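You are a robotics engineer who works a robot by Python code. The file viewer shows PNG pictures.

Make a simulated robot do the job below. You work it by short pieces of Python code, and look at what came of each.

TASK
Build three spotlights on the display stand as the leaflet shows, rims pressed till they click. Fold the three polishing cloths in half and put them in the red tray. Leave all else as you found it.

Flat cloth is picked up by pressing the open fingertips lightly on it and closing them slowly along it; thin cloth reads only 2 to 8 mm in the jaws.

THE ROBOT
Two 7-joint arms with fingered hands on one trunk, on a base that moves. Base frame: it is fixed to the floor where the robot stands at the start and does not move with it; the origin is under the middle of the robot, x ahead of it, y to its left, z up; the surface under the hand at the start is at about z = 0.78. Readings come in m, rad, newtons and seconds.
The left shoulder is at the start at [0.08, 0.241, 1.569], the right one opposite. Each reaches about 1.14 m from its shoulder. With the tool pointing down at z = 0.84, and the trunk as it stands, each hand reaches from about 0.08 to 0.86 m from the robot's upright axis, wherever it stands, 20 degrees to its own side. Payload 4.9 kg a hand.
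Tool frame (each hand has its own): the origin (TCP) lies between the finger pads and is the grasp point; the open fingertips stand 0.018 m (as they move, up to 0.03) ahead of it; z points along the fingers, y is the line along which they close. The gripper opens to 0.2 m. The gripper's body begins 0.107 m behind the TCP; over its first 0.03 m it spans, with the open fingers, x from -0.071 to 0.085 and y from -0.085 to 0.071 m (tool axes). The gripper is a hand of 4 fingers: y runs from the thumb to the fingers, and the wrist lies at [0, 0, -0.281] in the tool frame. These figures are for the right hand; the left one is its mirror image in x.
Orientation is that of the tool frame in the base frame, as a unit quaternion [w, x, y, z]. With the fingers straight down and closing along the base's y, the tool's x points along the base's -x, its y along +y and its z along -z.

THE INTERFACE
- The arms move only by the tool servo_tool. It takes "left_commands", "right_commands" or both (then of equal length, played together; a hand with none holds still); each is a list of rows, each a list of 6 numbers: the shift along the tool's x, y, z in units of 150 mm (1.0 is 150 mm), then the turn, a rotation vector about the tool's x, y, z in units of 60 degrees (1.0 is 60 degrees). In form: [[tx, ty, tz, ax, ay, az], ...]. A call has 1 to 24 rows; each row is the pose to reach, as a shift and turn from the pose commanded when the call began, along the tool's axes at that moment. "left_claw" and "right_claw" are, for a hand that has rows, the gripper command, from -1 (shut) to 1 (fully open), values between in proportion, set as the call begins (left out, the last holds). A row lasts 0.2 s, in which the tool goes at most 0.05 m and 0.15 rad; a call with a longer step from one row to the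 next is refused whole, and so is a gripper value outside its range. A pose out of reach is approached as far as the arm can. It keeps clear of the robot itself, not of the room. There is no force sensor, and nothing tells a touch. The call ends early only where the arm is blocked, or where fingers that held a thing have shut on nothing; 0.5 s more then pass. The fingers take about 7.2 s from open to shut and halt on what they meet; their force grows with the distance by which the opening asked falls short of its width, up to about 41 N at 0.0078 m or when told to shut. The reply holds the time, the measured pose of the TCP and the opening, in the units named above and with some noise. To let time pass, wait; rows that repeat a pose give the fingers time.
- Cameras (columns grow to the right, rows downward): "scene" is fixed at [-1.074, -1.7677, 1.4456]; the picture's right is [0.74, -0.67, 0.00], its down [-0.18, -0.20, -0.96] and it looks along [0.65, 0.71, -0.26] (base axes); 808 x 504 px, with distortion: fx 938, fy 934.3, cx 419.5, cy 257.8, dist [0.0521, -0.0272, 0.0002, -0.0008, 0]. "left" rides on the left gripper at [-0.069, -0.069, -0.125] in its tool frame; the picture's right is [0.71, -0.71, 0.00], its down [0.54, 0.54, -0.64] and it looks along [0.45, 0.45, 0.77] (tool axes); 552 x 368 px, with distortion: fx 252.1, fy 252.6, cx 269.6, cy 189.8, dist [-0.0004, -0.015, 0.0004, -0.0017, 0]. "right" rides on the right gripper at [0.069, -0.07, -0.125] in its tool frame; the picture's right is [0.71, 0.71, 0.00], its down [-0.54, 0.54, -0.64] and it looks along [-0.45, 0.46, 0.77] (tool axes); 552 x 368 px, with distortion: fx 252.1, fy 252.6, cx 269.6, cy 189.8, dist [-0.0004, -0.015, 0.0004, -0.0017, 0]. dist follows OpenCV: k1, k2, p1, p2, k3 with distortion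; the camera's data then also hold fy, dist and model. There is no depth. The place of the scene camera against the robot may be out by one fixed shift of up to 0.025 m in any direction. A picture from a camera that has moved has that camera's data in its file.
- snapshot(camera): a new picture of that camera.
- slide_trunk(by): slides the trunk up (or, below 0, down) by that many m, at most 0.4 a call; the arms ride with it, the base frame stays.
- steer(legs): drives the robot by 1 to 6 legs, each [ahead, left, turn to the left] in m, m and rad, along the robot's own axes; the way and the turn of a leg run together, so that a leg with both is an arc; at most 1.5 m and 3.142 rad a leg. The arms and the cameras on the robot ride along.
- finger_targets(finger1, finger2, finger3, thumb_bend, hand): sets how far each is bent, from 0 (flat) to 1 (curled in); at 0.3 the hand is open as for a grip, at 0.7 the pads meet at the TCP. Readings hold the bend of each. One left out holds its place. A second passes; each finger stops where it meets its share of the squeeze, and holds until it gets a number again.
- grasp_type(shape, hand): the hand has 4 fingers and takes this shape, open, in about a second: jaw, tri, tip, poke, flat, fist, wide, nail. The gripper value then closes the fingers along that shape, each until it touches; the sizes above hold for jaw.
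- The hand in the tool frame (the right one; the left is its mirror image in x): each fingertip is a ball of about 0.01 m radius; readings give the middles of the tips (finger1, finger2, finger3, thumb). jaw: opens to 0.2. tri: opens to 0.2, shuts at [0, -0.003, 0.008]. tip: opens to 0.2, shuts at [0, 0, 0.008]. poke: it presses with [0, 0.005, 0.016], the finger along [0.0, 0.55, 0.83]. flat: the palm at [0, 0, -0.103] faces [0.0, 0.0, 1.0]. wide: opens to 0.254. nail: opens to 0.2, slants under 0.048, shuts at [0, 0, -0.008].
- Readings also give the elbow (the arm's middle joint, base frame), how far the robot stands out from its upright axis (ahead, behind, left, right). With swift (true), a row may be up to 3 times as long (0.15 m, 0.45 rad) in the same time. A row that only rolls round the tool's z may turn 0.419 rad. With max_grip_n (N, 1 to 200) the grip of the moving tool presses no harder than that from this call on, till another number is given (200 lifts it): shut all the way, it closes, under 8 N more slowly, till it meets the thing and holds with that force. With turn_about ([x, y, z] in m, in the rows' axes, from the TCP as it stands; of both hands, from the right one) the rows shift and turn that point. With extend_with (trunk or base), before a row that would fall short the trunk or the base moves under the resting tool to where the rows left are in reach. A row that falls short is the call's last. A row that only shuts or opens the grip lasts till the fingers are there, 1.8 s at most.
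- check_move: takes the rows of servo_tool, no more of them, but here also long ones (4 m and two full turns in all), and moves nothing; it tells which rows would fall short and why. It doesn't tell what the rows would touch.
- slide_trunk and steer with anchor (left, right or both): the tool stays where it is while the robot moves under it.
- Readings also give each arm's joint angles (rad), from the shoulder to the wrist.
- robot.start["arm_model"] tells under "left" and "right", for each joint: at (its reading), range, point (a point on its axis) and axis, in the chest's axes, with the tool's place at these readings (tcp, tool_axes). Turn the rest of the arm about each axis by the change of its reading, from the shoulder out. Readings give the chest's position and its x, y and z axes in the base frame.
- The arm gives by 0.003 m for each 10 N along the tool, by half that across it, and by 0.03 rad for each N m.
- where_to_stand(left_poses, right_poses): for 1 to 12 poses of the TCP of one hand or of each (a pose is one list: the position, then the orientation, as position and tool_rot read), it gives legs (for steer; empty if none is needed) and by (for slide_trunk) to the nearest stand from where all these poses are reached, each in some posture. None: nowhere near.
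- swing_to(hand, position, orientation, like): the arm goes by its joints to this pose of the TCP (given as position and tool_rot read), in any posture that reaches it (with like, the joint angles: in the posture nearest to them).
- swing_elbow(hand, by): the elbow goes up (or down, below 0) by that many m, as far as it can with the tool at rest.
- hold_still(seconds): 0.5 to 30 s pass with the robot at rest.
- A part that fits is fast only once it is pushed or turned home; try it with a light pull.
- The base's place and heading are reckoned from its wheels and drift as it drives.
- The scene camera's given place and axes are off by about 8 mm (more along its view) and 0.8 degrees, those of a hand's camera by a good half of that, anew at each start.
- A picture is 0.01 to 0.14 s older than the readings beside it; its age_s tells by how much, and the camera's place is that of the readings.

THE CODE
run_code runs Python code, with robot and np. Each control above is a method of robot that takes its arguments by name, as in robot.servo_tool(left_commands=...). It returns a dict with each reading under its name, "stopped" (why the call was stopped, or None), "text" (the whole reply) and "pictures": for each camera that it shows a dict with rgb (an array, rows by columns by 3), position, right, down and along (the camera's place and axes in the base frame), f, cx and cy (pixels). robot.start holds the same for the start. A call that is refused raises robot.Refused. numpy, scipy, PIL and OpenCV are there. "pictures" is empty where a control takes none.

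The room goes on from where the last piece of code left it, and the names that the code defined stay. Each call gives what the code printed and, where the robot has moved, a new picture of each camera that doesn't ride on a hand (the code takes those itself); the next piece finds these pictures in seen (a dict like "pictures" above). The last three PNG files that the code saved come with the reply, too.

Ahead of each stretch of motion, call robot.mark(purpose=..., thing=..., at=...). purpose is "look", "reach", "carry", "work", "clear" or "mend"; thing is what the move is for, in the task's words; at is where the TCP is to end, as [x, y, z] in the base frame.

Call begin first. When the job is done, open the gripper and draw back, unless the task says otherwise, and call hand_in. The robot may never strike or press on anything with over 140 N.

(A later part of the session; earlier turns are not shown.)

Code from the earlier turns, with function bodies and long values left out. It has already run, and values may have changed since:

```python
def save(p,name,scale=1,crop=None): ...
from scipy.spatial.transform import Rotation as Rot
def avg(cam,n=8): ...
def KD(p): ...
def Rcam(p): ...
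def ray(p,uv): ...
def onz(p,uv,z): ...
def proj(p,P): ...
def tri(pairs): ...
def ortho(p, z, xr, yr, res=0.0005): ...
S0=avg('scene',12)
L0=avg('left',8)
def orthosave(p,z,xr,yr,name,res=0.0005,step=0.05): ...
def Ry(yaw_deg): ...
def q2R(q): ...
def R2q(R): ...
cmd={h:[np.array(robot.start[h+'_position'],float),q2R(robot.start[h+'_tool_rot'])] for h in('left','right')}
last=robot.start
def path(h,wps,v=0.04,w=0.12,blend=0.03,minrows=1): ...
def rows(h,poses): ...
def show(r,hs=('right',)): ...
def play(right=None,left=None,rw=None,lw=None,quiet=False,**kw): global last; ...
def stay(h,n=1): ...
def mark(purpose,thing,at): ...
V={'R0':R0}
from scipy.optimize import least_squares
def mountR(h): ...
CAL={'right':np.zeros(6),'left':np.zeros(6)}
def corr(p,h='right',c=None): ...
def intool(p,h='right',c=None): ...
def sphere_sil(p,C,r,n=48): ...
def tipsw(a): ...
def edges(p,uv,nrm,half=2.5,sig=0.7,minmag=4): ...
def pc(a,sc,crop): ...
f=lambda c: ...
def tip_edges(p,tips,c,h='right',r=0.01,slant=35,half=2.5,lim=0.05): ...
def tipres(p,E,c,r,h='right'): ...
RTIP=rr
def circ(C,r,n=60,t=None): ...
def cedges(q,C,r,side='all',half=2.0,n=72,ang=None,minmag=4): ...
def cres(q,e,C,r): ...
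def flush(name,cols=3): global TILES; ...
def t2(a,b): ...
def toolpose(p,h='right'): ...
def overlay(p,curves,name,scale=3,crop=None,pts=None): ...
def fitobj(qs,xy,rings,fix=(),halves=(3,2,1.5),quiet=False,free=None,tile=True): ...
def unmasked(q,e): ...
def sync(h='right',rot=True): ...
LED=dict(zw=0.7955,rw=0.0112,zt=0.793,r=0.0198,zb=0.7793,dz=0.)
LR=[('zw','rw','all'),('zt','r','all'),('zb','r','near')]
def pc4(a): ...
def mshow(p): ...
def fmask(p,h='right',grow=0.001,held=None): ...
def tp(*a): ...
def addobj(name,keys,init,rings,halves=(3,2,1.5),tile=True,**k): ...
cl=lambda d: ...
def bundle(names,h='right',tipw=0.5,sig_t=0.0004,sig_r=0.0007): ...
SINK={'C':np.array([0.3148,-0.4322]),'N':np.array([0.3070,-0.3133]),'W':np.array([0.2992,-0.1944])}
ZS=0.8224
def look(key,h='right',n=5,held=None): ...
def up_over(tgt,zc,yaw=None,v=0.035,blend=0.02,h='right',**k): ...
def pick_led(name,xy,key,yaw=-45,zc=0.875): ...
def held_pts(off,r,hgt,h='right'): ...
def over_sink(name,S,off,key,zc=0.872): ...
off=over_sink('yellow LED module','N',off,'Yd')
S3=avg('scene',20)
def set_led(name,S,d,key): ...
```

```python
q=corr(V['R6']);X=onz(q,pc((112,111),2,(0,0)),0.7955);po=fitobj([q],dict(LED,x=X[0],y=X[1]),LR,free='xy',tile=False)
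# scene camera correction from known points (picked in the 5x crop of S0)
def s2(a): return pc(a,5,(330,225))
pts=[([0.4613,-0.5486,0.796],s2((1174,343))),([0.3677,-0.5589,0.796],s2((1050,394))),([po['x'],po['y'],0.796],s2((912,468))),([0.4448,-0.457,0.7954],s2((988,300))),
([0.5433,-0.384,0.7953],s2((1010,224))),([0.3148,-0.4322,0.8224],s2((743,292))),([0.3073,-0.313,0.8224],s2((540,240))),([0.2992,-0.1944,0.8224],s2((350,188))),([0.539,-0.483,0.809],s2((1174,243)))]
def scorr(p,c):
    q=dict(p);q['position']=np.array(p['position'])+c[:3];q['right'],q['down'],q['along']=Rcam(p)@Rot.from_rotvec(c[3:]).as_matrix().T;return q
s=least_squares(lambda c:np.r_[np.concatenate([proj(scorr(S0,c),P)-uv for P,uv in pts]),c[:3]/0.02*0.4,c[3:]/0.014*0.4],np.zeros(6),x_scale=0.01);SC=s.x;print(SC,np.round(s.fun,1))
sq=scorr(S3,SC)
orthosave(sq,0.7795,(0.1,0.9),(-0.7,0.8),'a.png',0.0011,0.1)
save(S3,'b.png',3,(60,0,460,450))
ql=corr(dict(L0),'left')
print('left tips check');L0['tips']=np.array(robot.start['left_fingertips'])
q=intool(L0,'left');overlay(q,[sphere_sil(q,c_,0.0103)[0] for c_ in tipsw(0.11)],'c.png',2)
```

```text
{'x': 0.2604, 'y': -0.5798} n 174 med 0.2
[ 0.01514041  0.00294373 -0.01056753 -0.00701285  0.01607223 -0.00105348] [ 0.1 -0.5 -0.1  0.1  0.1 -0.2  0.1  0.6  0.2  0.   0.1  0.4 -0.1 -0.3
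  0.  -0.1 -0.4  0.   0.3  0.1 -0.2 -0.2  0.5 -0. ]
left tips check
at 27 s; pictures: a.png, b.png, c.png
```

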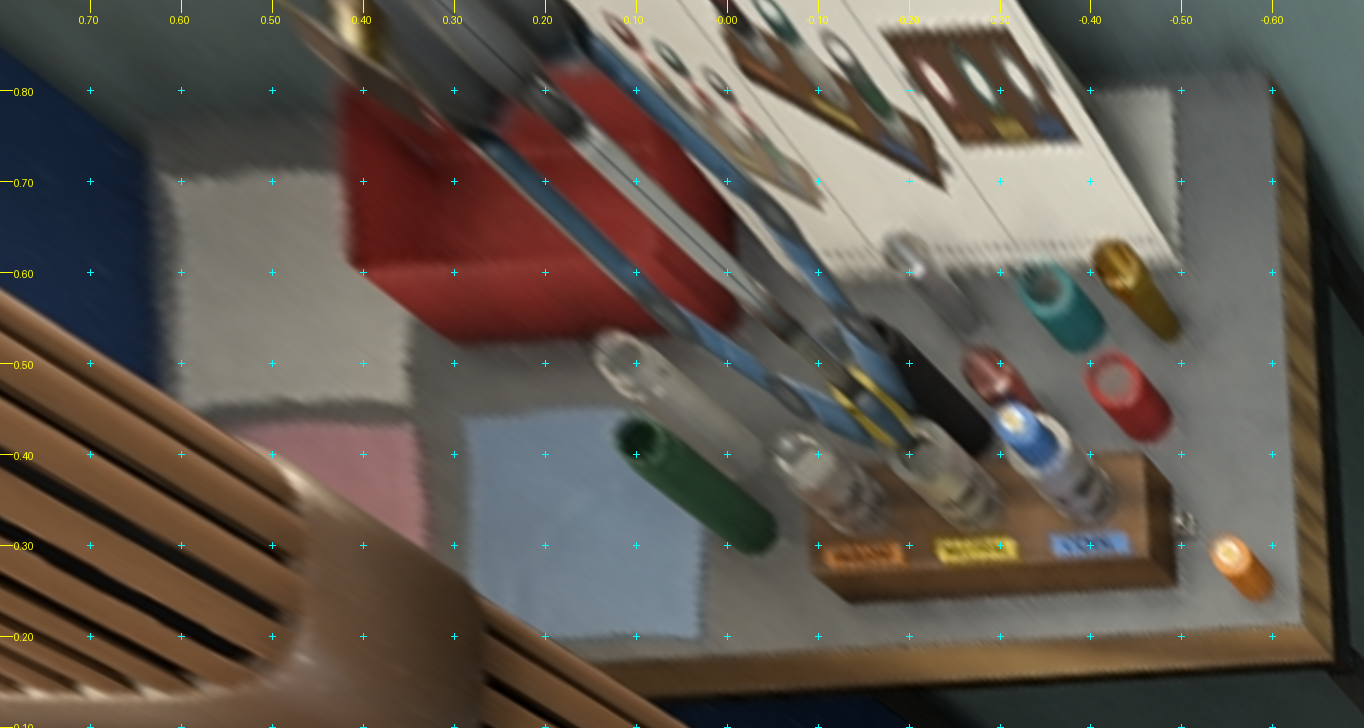

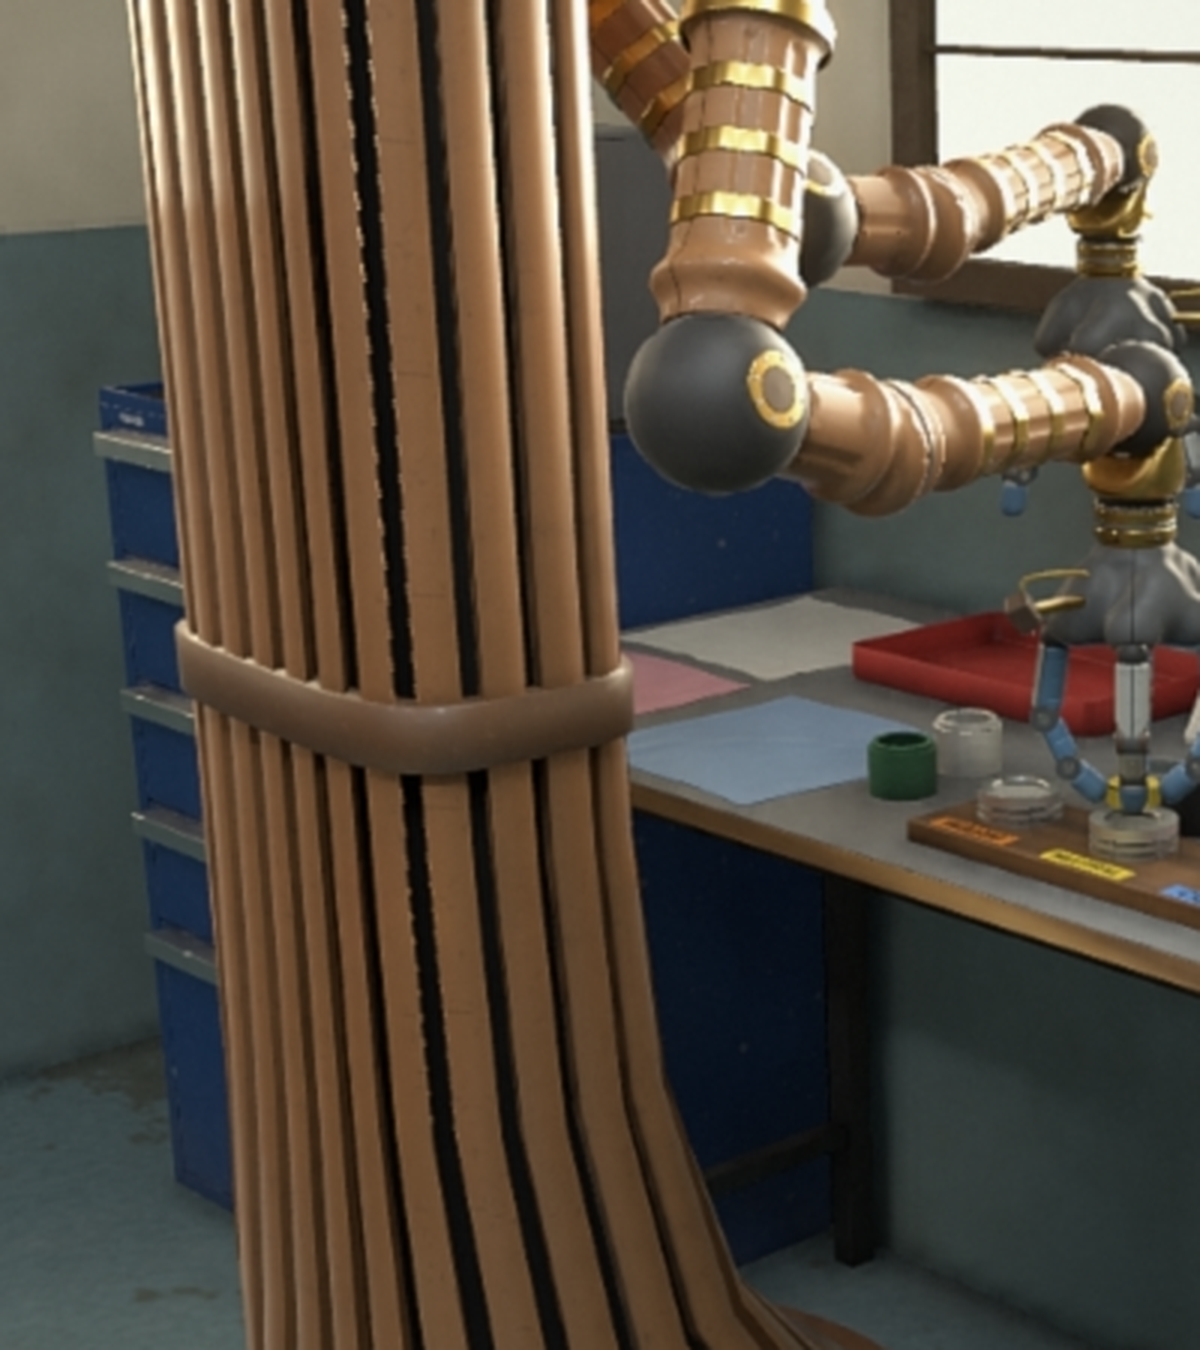

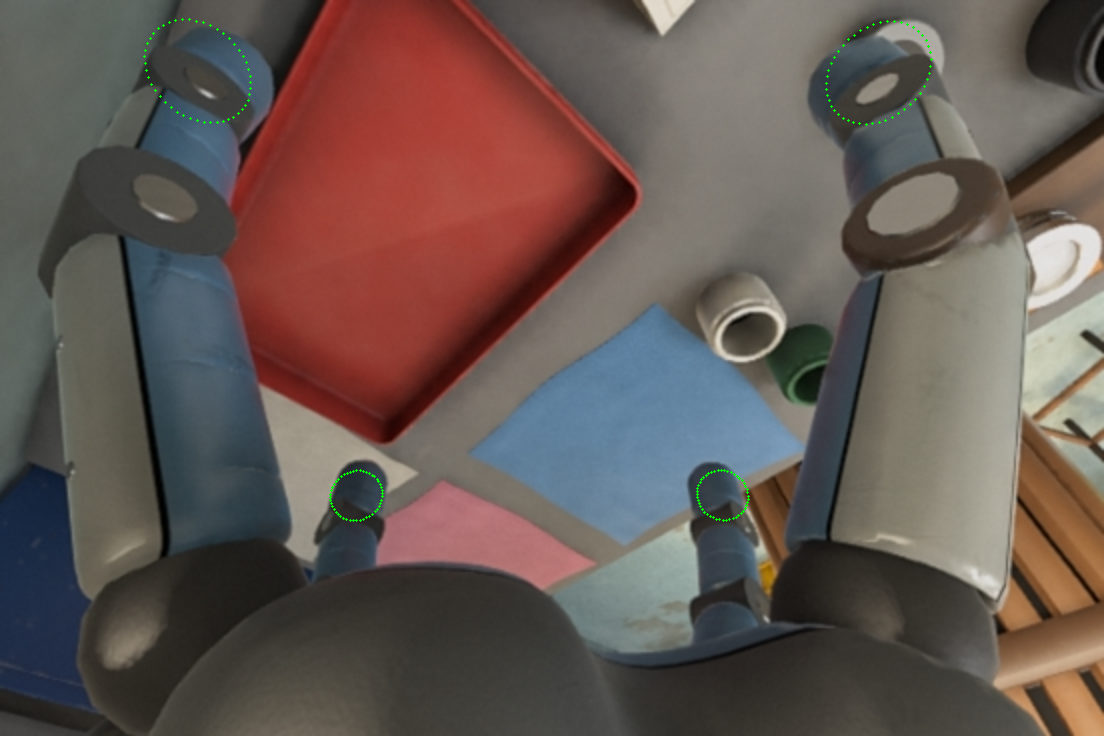

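```python
def b3(a): return pc(a,3,(60,0))
F=onz(sq,b3((176,1182)),0.0);print('cab front floor',F,'back floor',onz(sq,b3((830,1228)),0.0),onz(sq,b3((740,1262)),0.0),'leg',onz(sq,b3((855,1266)),0))
def ony(p,uv,y):
    d=ray(p,uv)[0];o=np.array(p['position']);return o+d*(y-o[1])/d[1]
print('cab top front',ony(sq,b3((100,390)),F[1]),'top',ony(sq,b3((620,432)),F[1]+0.02),'rear',ony(sq,b3((812,490)),F[1]+0.02),'box top',ony(sq,b3((620,135)),F[1]+0.05))
obs=[([-0.11,0,.008],pc((222,78),2,(0,0))),([0,-0.11,.008],pc((860,85),2,(0,0))),([0,0.11,.008],pc((362,486),2,(0,0))),([0.11,0,.008],pc((713,487),2,(0,0)))]
s=least_squares(lambda c:np.r_[np.concatenate([proj(intool(L0,'left',c),P)-uv for P,uv in obs]),c[3:]/0.008],np.zeros(6),x_scale=0.001);c=s.x;print(c,np.round(s.fun,1))
for it in range(3):
    EL=tip_edges(L0,tipsw(.1098),c,'left',r=RTIP,slant=0,half=3 if it==0 else 2)
    s=least_squares(lambda x:np.r_[tipres(L0,EL,x,RTIP,'left'),x[3:]/0.008],c,loss='soft_l1',f_scale=0.3,x_scale=0.001);c=s.x
    print(np.round(c[:3]*1000,2),np.round(np.degrees(c[3:]),2),np.std(s.fun),len(s.fun))
CAL['left']=c
q=intool(L0,'left');overlay(q,[sphere_sil(q,c_,RTIP)[0] for c_ in tipsw(0.1098)],'c.png',2,None,np.vstack([e for _,e in EL]))
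orthosave(corr(L0,'left'),0.7795,(0.15,0.8),(-0.3,0.6),'b.png',0.0008)
AM=robot.start['arm_model']
def fk(h,qs,chest=None):
    m=AM[h];T=np.eye(4);pts=[]
    for i in range(7):
        a=np.array(m['axis'][i]);a=a/np.linalg.norm(a);p=np.array(m['point'][i]);pts.append(T[:3,:3]@p+T[:3,3])
        R=Rot.from_rotvec(a*(qs[i]-m['at'][i])).as_matrix();A=np.eye(4);A[:3,:3]=R;A[:3,3]=p-R@p;T=T@A
    cp=np.array(last['chest position']) if chest is None else chest[0];cR=np.array(last['chest axes']).T if chest is None else chest[1]
    return cp+cR@(T[:3,:3]@m['tcp']+T[:3,3]),cR@T[:3,:3]@np.array(m['tool_axes']).T,np.array(pts)@cR.T+cp
def ik(h,p,R,q0,chest=None,wq=0.002):
    rg=np.array(AM[h]['range'])
    def f(x):
        a,b,_=fk(h,x,chest);return np.r_[a-p,0.3*Rot.from_matrix(b@R.T).as_rotvec(),wq*(x-q0)]
    s=least_squares(f,np.clip(q0,rg[:,0]+.06,rg[:,1]-.06),bounds=(rg[:,0]+.05,rg[:,1]-.05));return s.x,np.linalg.norm(s.fun[:6])
print(fk('right',last['right_joint angles'])[0],last['right_position'],last['right_joint angles'],last['right_elbow'])
print(fk('left',[-0.857,-0.593,1.011,2.086,0.497,-1.717,-1.555]))
```

```text
cab front floor [0.25516819 1.33789446 0.        ] back floor [0.75457008 0.6841129  0.        ] [0.62492383 0.68316603 0.        ] leg [0.71438086 0.58462535 0.        ]
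cab top front [0.26412773 1.33789446 0.97073965] top [0.95880492 1.35789446 0.84283816] rear [1.26659572 1.35789446 0.72663079] box top [1.00334875 1.38789446 1.21919947]
[-2.59728887e-03 -1.35965803e-03 -7.07240982e-03 -1.08527141e-04
  2.99597947e-05 -7.56292223e-03] [-0.2  0.1 -0.3  0.1 -0.2 -0.3  1.  -0.1 -0.   0.  -0.9]
[-2.65 -1.45 -9.02] [ 0.14 -0.19 -0.57] 0.3646461887275501 133
[-2.66 -1.47 -9.03] [ 0.14 -0.18 -0.57] 0.28055195672254024 133
[-2.67 -1.45 -9.04] [ 0.14 -0.18 -0.58] 0.27751231197398435 133
[ 0.30327401 -0.31141457  0.84326969] [0.3047, -0.3137, 0.8417] [-0.564, -0.614, 0.438, 2.093, 0.243, -1.525, -0.6] [-0.103, -0.377, 1.182]
(array([0.36959959, 0.45369427, 0.93154754]), array([[ 9.99995698e-01,  9.14126869e-04,  5.07612186e-03],
       [ 9.89806256e-04, -1.00000574e+00,  1.88236363e-03],
       [ 5.07299706e-03, -1.87266906e-03, -1.00000020e+00]]), array([[ 0.0793845 ,  0.24169862,  1.67952072],
       [ 0.07948492,  0.24164183,  1.56921957],
       [ 0.03044115,  0.2982516 ,  1.4579528 ],
       [-0.04554967,  0.43955293,  1.1859703 ],
       [ 0.09083922,  0.45729867,  1.16994954],
       [ 0.36827346,  0.45310418,  1.21224805],
       [ 0.36859258,  0.45327186,  1.14224815]]))
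at 27 s; pictures: c.png, b.png
```

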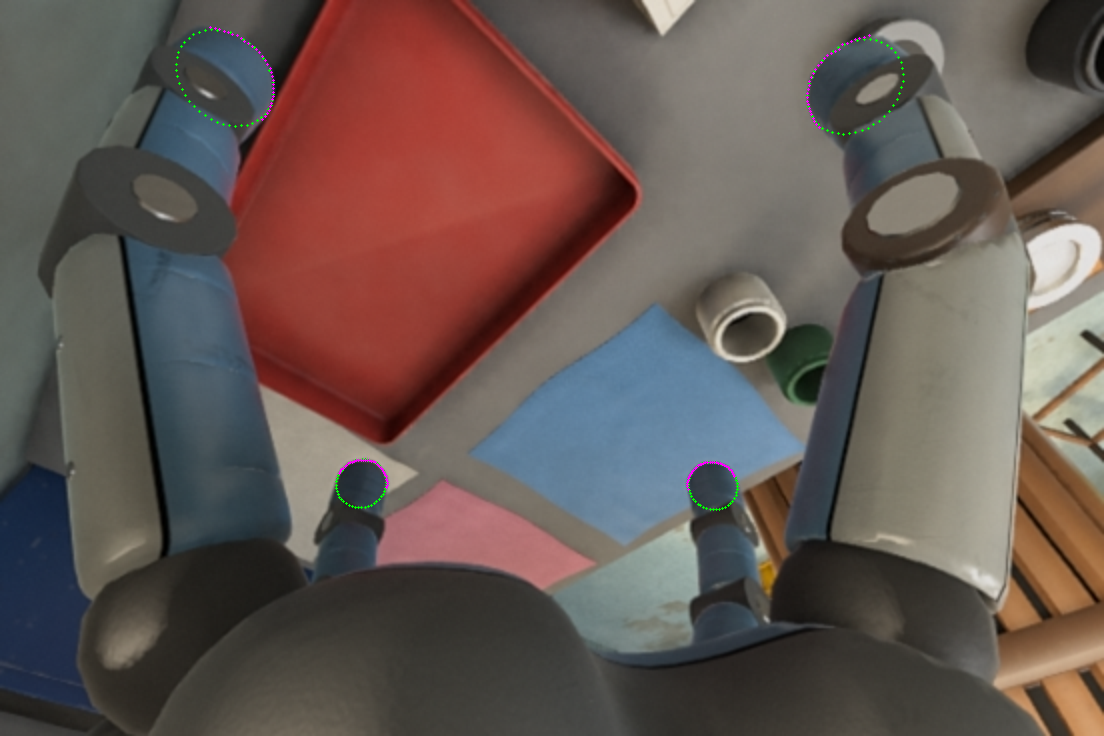

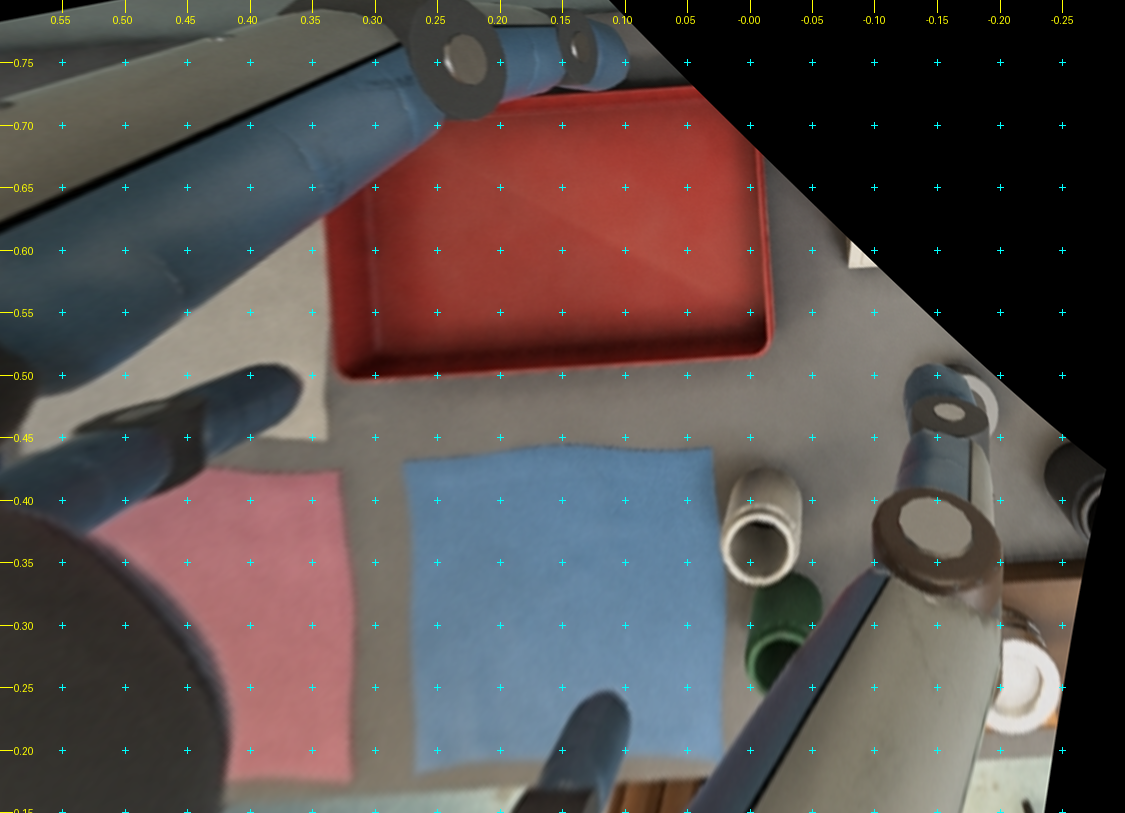

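```python
try: off=pick_led('orange LED module',(po['x'],po['y']),'O')
finally: flush('a.png')
pl=np.array([0.30,0.42,1.03]);ql,e=ik('left',pl,Ry(-135),np.array([-0.6,-0.5,0.5,2.2,0.3,-1.7,-0.7]));print(np.round(ql,2),e)
qa=np.array(last['left_joint angles'])
for s_ in np.linspace(0,1,9):
    a,b,c_=fk('left',qa+(ql-qa)*s_);print(np.round(a,3),np.round(b[:,2],2),'elbow',np.round(c_[3],2))
```

```text
Oa tcp(pic) [ 0.2607 -0.5801  0.8329] pic-cmd mm [ 0.3 -0.3 -0.1] rot-cmd [-0.15  0.1   0.07]
{'x': 0.2598, 'y': -0.5803} n 172 med 0.1
Ob tcp(pic) [ 0.2603 -0.5808  0.8001] pic-cmd mm [ 0.6 -0.6  0.4] rot-cmd [-0.15  0.07  0.04]
{'x': 0.2604, 'y': -0.58, 'dz': -0.0} n 174 med 0.2
right t 32.9 pos [ 0.2595 -0.5802  0.8008] err mm [-0.3  0.1  1.1] rot err deg [-0.11  0.04  0.08] w 0.034 stop None
   tips [[0.0285, 0.0004, 0.0083], [-0.0005, 0.0296, 0.0078], [-0.0262, 0.0007, 0.0081], [0.0001, -0.0238, 0.0087]] bend [0.63, 0.62, 0.64, 0.64]
Oc tcp(pic) [ 0.2604 -0.5808  0.8001] pic-cmd mm [ 0.6 -0.6  0.4] rot-cmd [-0.19  0.05  0.05]
{'x': 0.2622, 'y': -0.5782, 'dz': 0.0001} n 150 med 0.19
off [ 0.00179391  0.00260317 -0.02073678]
[-0.61 -0.61  0.91  2.42  0.51 -1.96 -0.78] 1.9613376527641873e-05
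[0.585 0.021 1.   ] [-0. -0. -1.] elbow [ 0.18 -0.06  1.25]
[0.61  0.122 1.001] [ 0.09  0.03 -1.  ] elbow [0.19 0.   1.2 ]
[0.616 0.213 1.008] [ 0.17  0.07 -0.98] elbow [0.19 0.07 1.17]
[0.603 0.289 1.018] [ 0.22  0.1  -0.97] elbow [0.17 0.15 1.14]
[0.573 0.348 1.027] [ 0.24  0.11 -0.96] elbow [0.14 0.22 1.12]
[0.526 0.391 1.031] [ 0.23  0.12 -0.97] elbow [0.09 0.28 1.12]
[0.465 0.416 1.031] [ 0.19  0.1  -0.98] elbow [0.04 0.34 1.13]
[0.388 0.426 1.029] [ 0.11  0.06 -0.99] elbow [-0.03  0.38  1.15]
[0.3  0.42 1.03] [ 0.  0. -1.] elbow [-0.1   0.4   1.19]
at 33 s; pictures: scene, a.png
```

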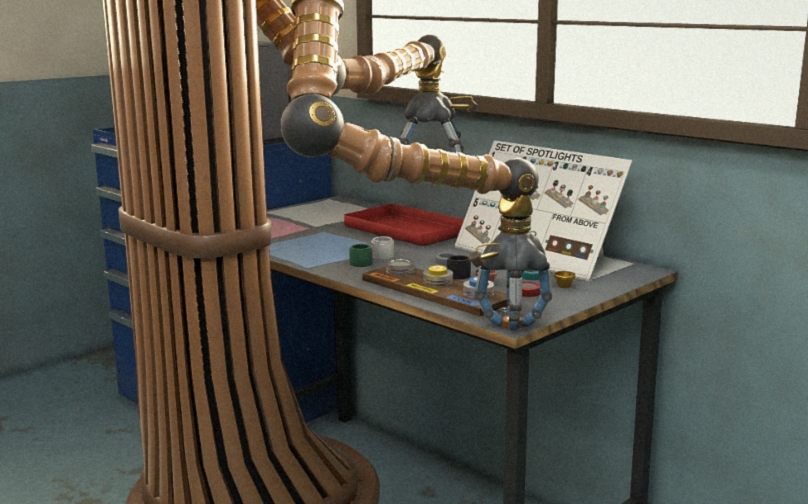

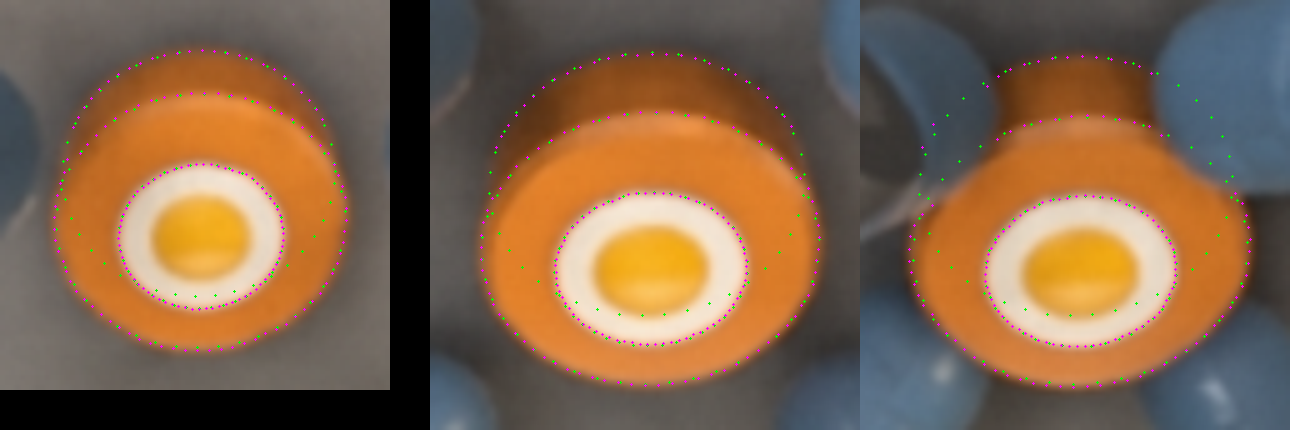

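```python
pl=np.array([0.33,0.41,0.99]);ql,e=ik('left',pl,Ry(-135),np.array([-0.6,-0.5,0.5,2.2,0.3,-1.7,-0.7]));print(np.round(ql,2),e)
mark('reach','polishing cloths (left arm gives way to the right)',pl)
r=robot.swing_to(hand='left',position=[float(x) for x in pl],orientation=R2q(Ry(-135)),like=[float(x) for x in ql]);last=r
print(r['stopped'],r['left_position'],r['left_joint angles'],r['left_elbow'])
cmd['left']=[pl.copy(),Ry(-135)]
off=over_sink('orange LED module','W',off,'Od',zc=0.875);flush('a.png');save(V['Od'],'b.png',2)
q=look('L1','left');save(q,'c.png',2)
```

```text
[-0.56 -0.51  0.83  2.31  0.4  -1.92 -0.85] 1.0740691800393025e-05
None [0.3303, 0.4096, 0.9902] [-0.552, -0.51, 0.826, 2.309, 0.393, -1.922, -0.852] [-0.069, 0.368, 1.165]
Od tcp(pic) [ 0.2972 -0.1972  0.8556] pic-cmd mm [-0.2 -0.2  0.6] rot-cmd [ 0.2   0.06 -0.01]
{'x': 0.2999, 'y': -0.1931} n 24 med 0.09
{'x': 0.2995, 'y': -0.1948, 'dz': 0.055} n 146 med 0.2
off [ 0.00237979  0.00237274 -0.02126074] sink-LED mm [-0.3  0.4]
L1 tcp(pic) [0.3302 0.4113 0.99  ] pic-cmd mm [ 0.2  1.3 -0. ] rot-cmd [-0.18  0.12  0.04]
at 42 s; pictures: scene, a.png, b.png, c.png
```

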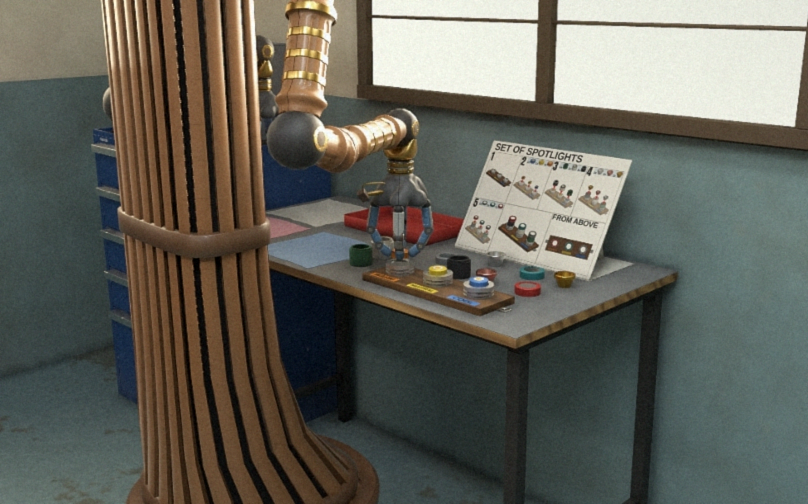

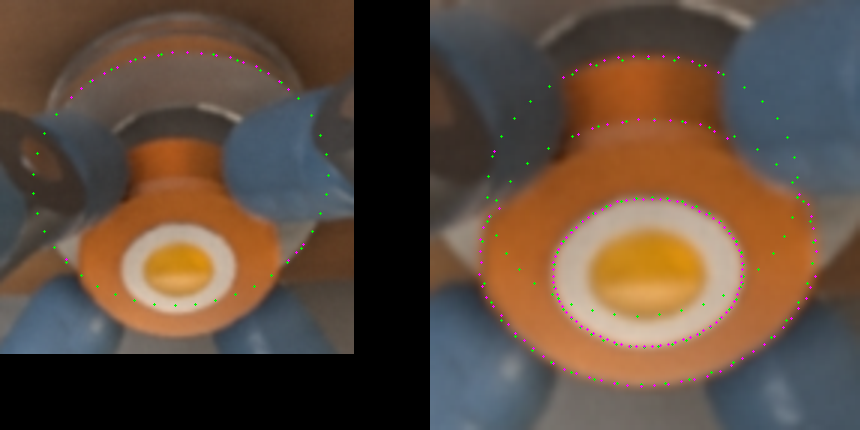

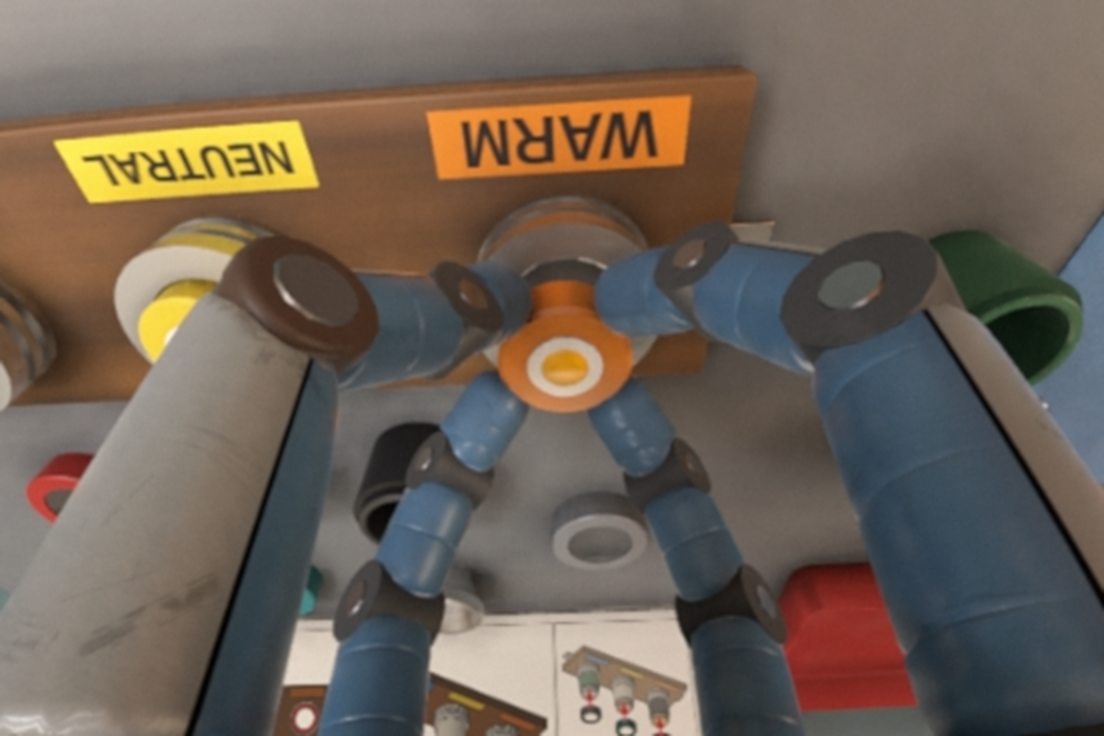

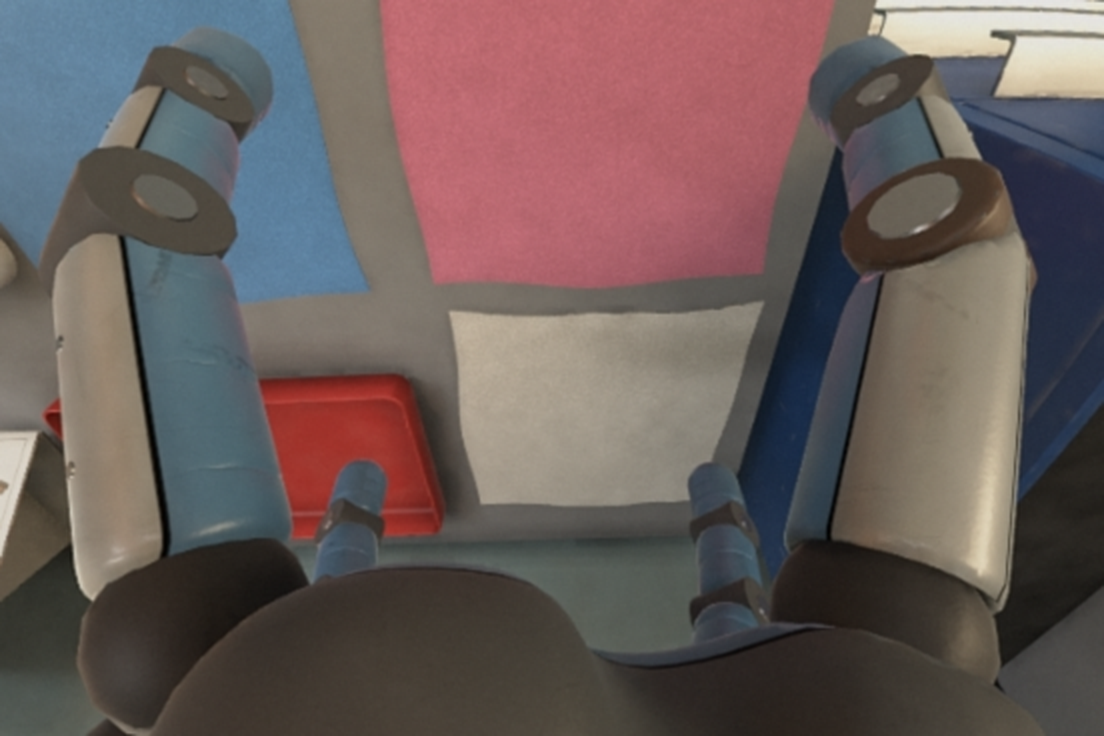

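```python
SINK['N']=np.array([0.3074,-0.3127]);SINK['W']=np.array([0.2998,-0.1933])
try: set_led('orange LED module','W',[0.0003,0.0015],'O')
finally: flush('a.png')
qL=corr(L0,'left');q0=corr(V['R0'])
save(qL,'b.png',8,(335,125,440,215));save(q0,'c.png',6,(310,190,510,315))
print('white',tri([(qL,pc((749,331),2,(0,0))),(q0,pc((879,588),2,(0,0)))]))
print('black',tri([(corr(V['Yd']),pc((640,510),2,(0,0))),(q0,pc((697,467),2,(0,0)))]))
```

```text
Oe tcp(pic) [ 0.2975 -0.1962  0.8419] pic-cmd mm [-0.2 -0.7  0.7] rot-cmd [0.17 0.07 0.01]
{'x': 0.2999, 'y': -0.1937, 'dz': 0.0411} n 137 med 0.17
right t 44.9 pos [ 0.2968 -0.1957  0.8422] err mm [-0.9 -0.2  1. ] rot err deg [ 0.26  0.02 -0.03] w 0.0611 stop None
   tips [[0.04, -0.0006, 0.0081], [0.0, 0.0425, 0.0083], [-0.0413, 0.0005, 0.0076], [-0.0001, -0.0398, 0.0084]] bend [0.58, 0.57, 0.58, 0.58]
Of tcp(pic) [ 0.2975 -0.1964  0.8415] pic-cmd mm [-0.2 -0.9  0.3] rot-cmd [ 0.19  0.05 -0.  ]
{'x': 0.2995, 'y': -0.1931, 'dz': 0.038} n 145 med 0.19
{'x': 0.3, 'y': -0.1926, 'zt': 0.8216} n 58 med 0.1
white (array([ 0.3951878 , -0.01305868,  0.81715659]), [array([0.1, 0.6]), array([-0.6, -0.2])])
black (array([ 0.41620015, -0.27116568,  0.82164027]), [array([0.6, 1.1]), array([-0.1, -0.9])])
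at 45 s; pictures: scene, a.png, b.png, c.png
```

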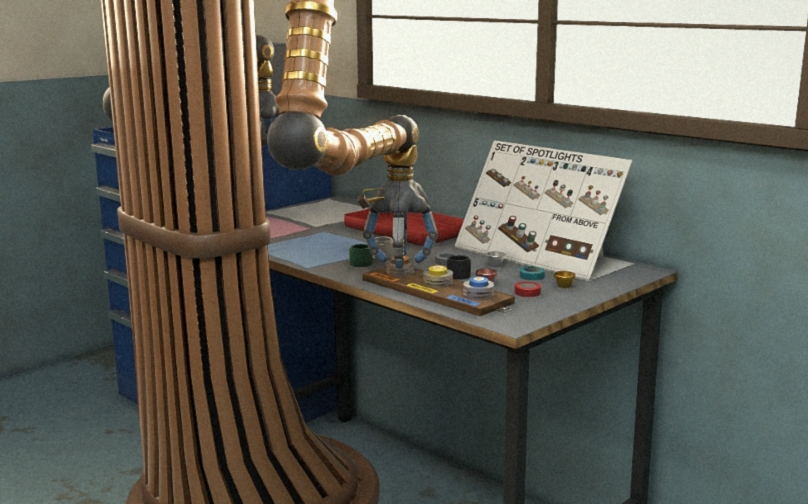

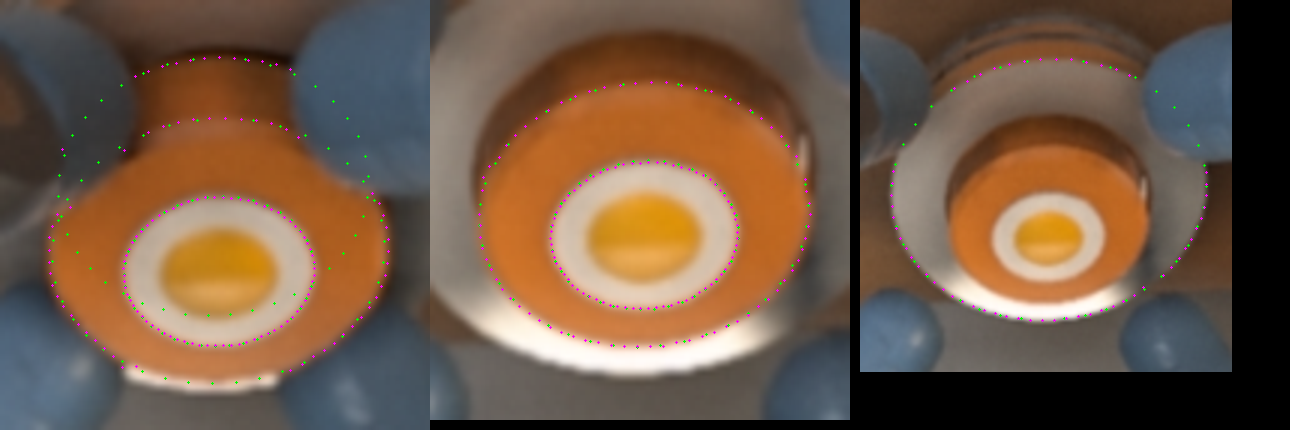

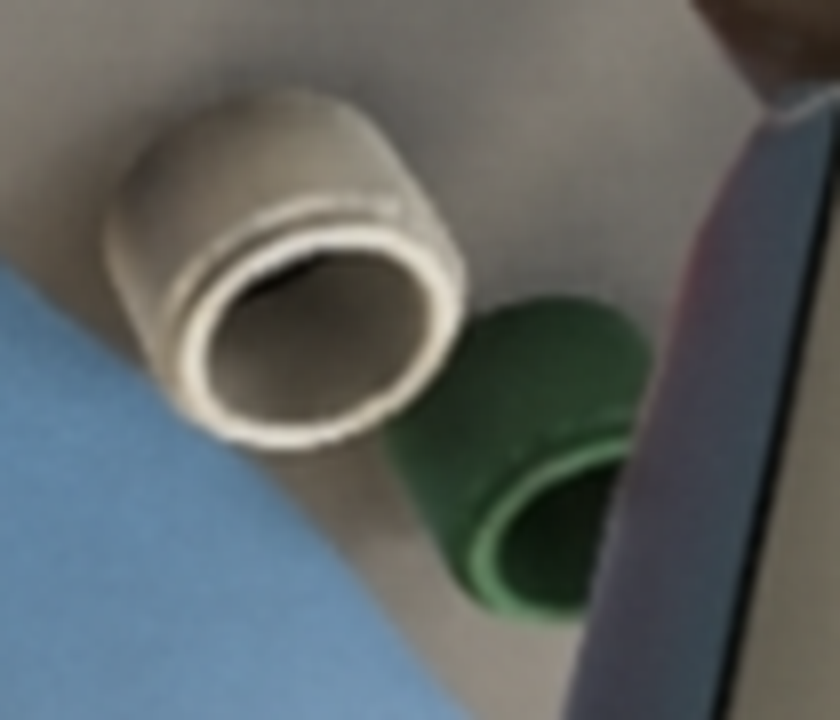

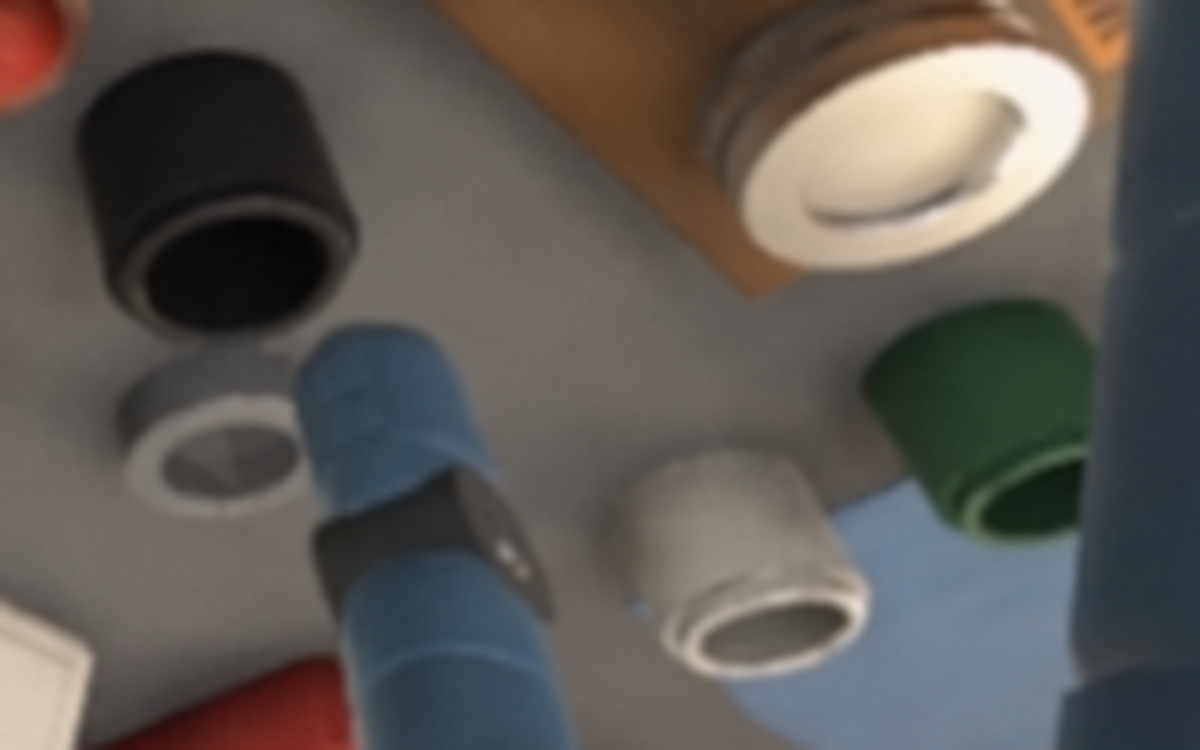

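```python
SINK['W']=np.array([0.2998,-0.1930])
L0['hand']='left';L0['key']='L0';L0['mask']=fmask(L0,'left');V['L0']=L0
HR=[('zt','ri','all'),('zt','rn','far'),('zb','r','near')]
H0=dict(zt=0.822,ri=0.0208,rn=0.0255,zb=0.7793,r=0.029)
addobj('hW',['L0','R0'],dict(H0,x=0.397,y=-0.014),HR,fix=['zb'])
addobj('hK',['R0','Yd','Od'],dict(H0,x=0.416,y=-0.271),HR,fix=['zb'])
X=onz(qL,pc((596,530),8,(335,125)),0.822);print(X)
addobj('hG',['L0','R0','Od'],dict(H0,x=X[0],y=X[1]),HR,fix=['zb'])
flush('a.png',4)
```

```text
hW {'zt': 0.8209, 'ri': 0.0202, 'rn': 0.0258, 'r': 0.0302, 'x': 0.3962, 'y': -0.0123} n 264 med 0.21
hK {'zt': 0.8222, 'ri': 0.0228, 'rn': 0.0247, 'r': 0.0257, 'x': 0.4168, 'y': -0.2671} n 187 med 0.41
[ 0.31567888 -0.02927496  0.822     ]
hG {'zt': 0.8221, 'ri': 0.0201, 'rn': 0.0247, 'r': 0.0285, 'x': 0.3142, 'y': -0.0301} n 209 med 0.36
at 45 s; pictures: a.png
```

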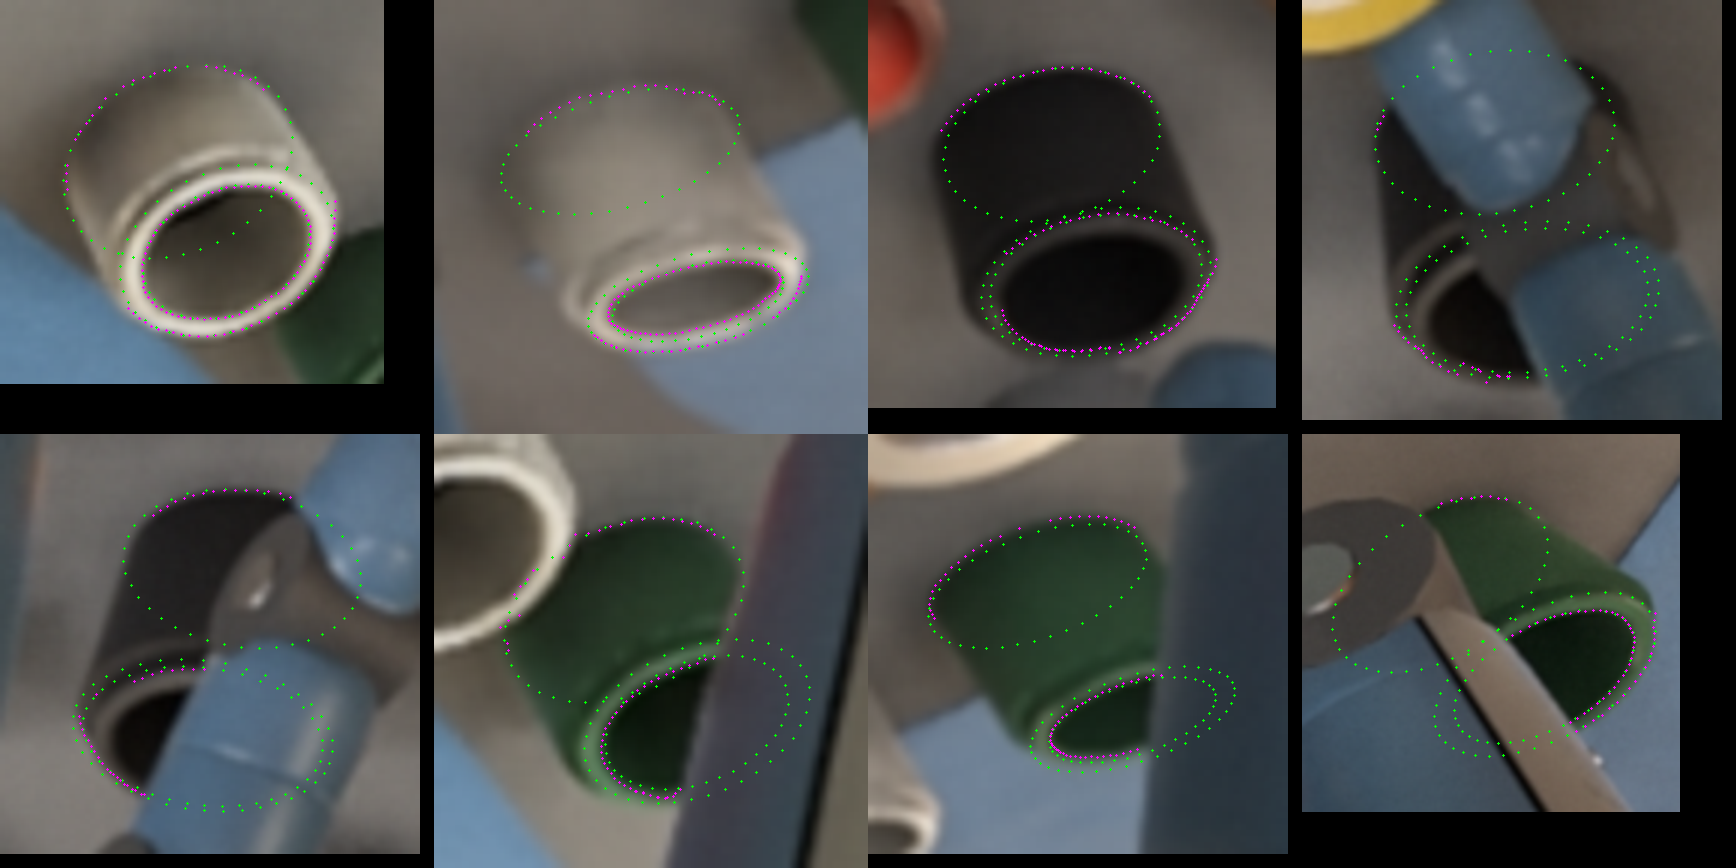

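```python
xy=(0.3142,-0.0301)
pp=up_over([xy[0],xy[1],0.856],0.878,-35)
print(robot.check_move(right_commands=rows('right',pp))['text'])
mark('reach','green housing',[xy[0],xy[1],0.811])
play(right=pp,rw=0.078)
q=look('Ga');save(q,'b.png',2)
HR=[('zt','ri','all'),('zt','rn','far'),('zb','r','near')]
addobj('hG',['Ga','L0','R0','Od'],dict(H0,ri=0.0202,rn=0.025,x=xy[0],y=xy[1]),HR,fix=['zb'],halves=(2,1.5,1.5));flush('a.png',4)
print(last['right_joint angles'],last['right_elbow'])
```

```text
every row is in reach
right fingertips at the last pose, as now bent (base frame): [[0.28, -0.007, 0.849], [0.337, 0.005, 0.849], [0.346, -0.053, 0.849], [0.29, -0.062, 0.849]]
right t 47.0 pos [ 0.3133 -0.0296  0.8568] err mm [-0.9  0.5  0.8] rot err deg [-0.14 -0.07 -0.17] w 0.0775 stop None
   tips [[0.049, -0.0004, 0.0086], [0.0002, 0.0471, 0.0081], [-0.0489, 0.0001, 0.008], [-0.0006, -0.0492, 0.0084]] bend [0.55, 0.55, 0.55, 0.55]
Ga tcp(pic) [ 0.3139 -0.0302  0.8561] pic-cmd mm [-0.3 -0.1  0.1] rot-cmd [-0.17 -0.1  -0.12]
hG {'zt': 0.8221, 'ri': 0.0205, 'rn': 0.025, 'r': 0.0289, 'x': 0.3143, 'y': -0.0303} n 337 med 0.31
[-0.651, -0.321, -0.063, 2.005, -0.023, -1.684, -0.25] [-0.003, -0.3, 1.132]
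at 47 s; pictures: scene, b.png, a.png
```

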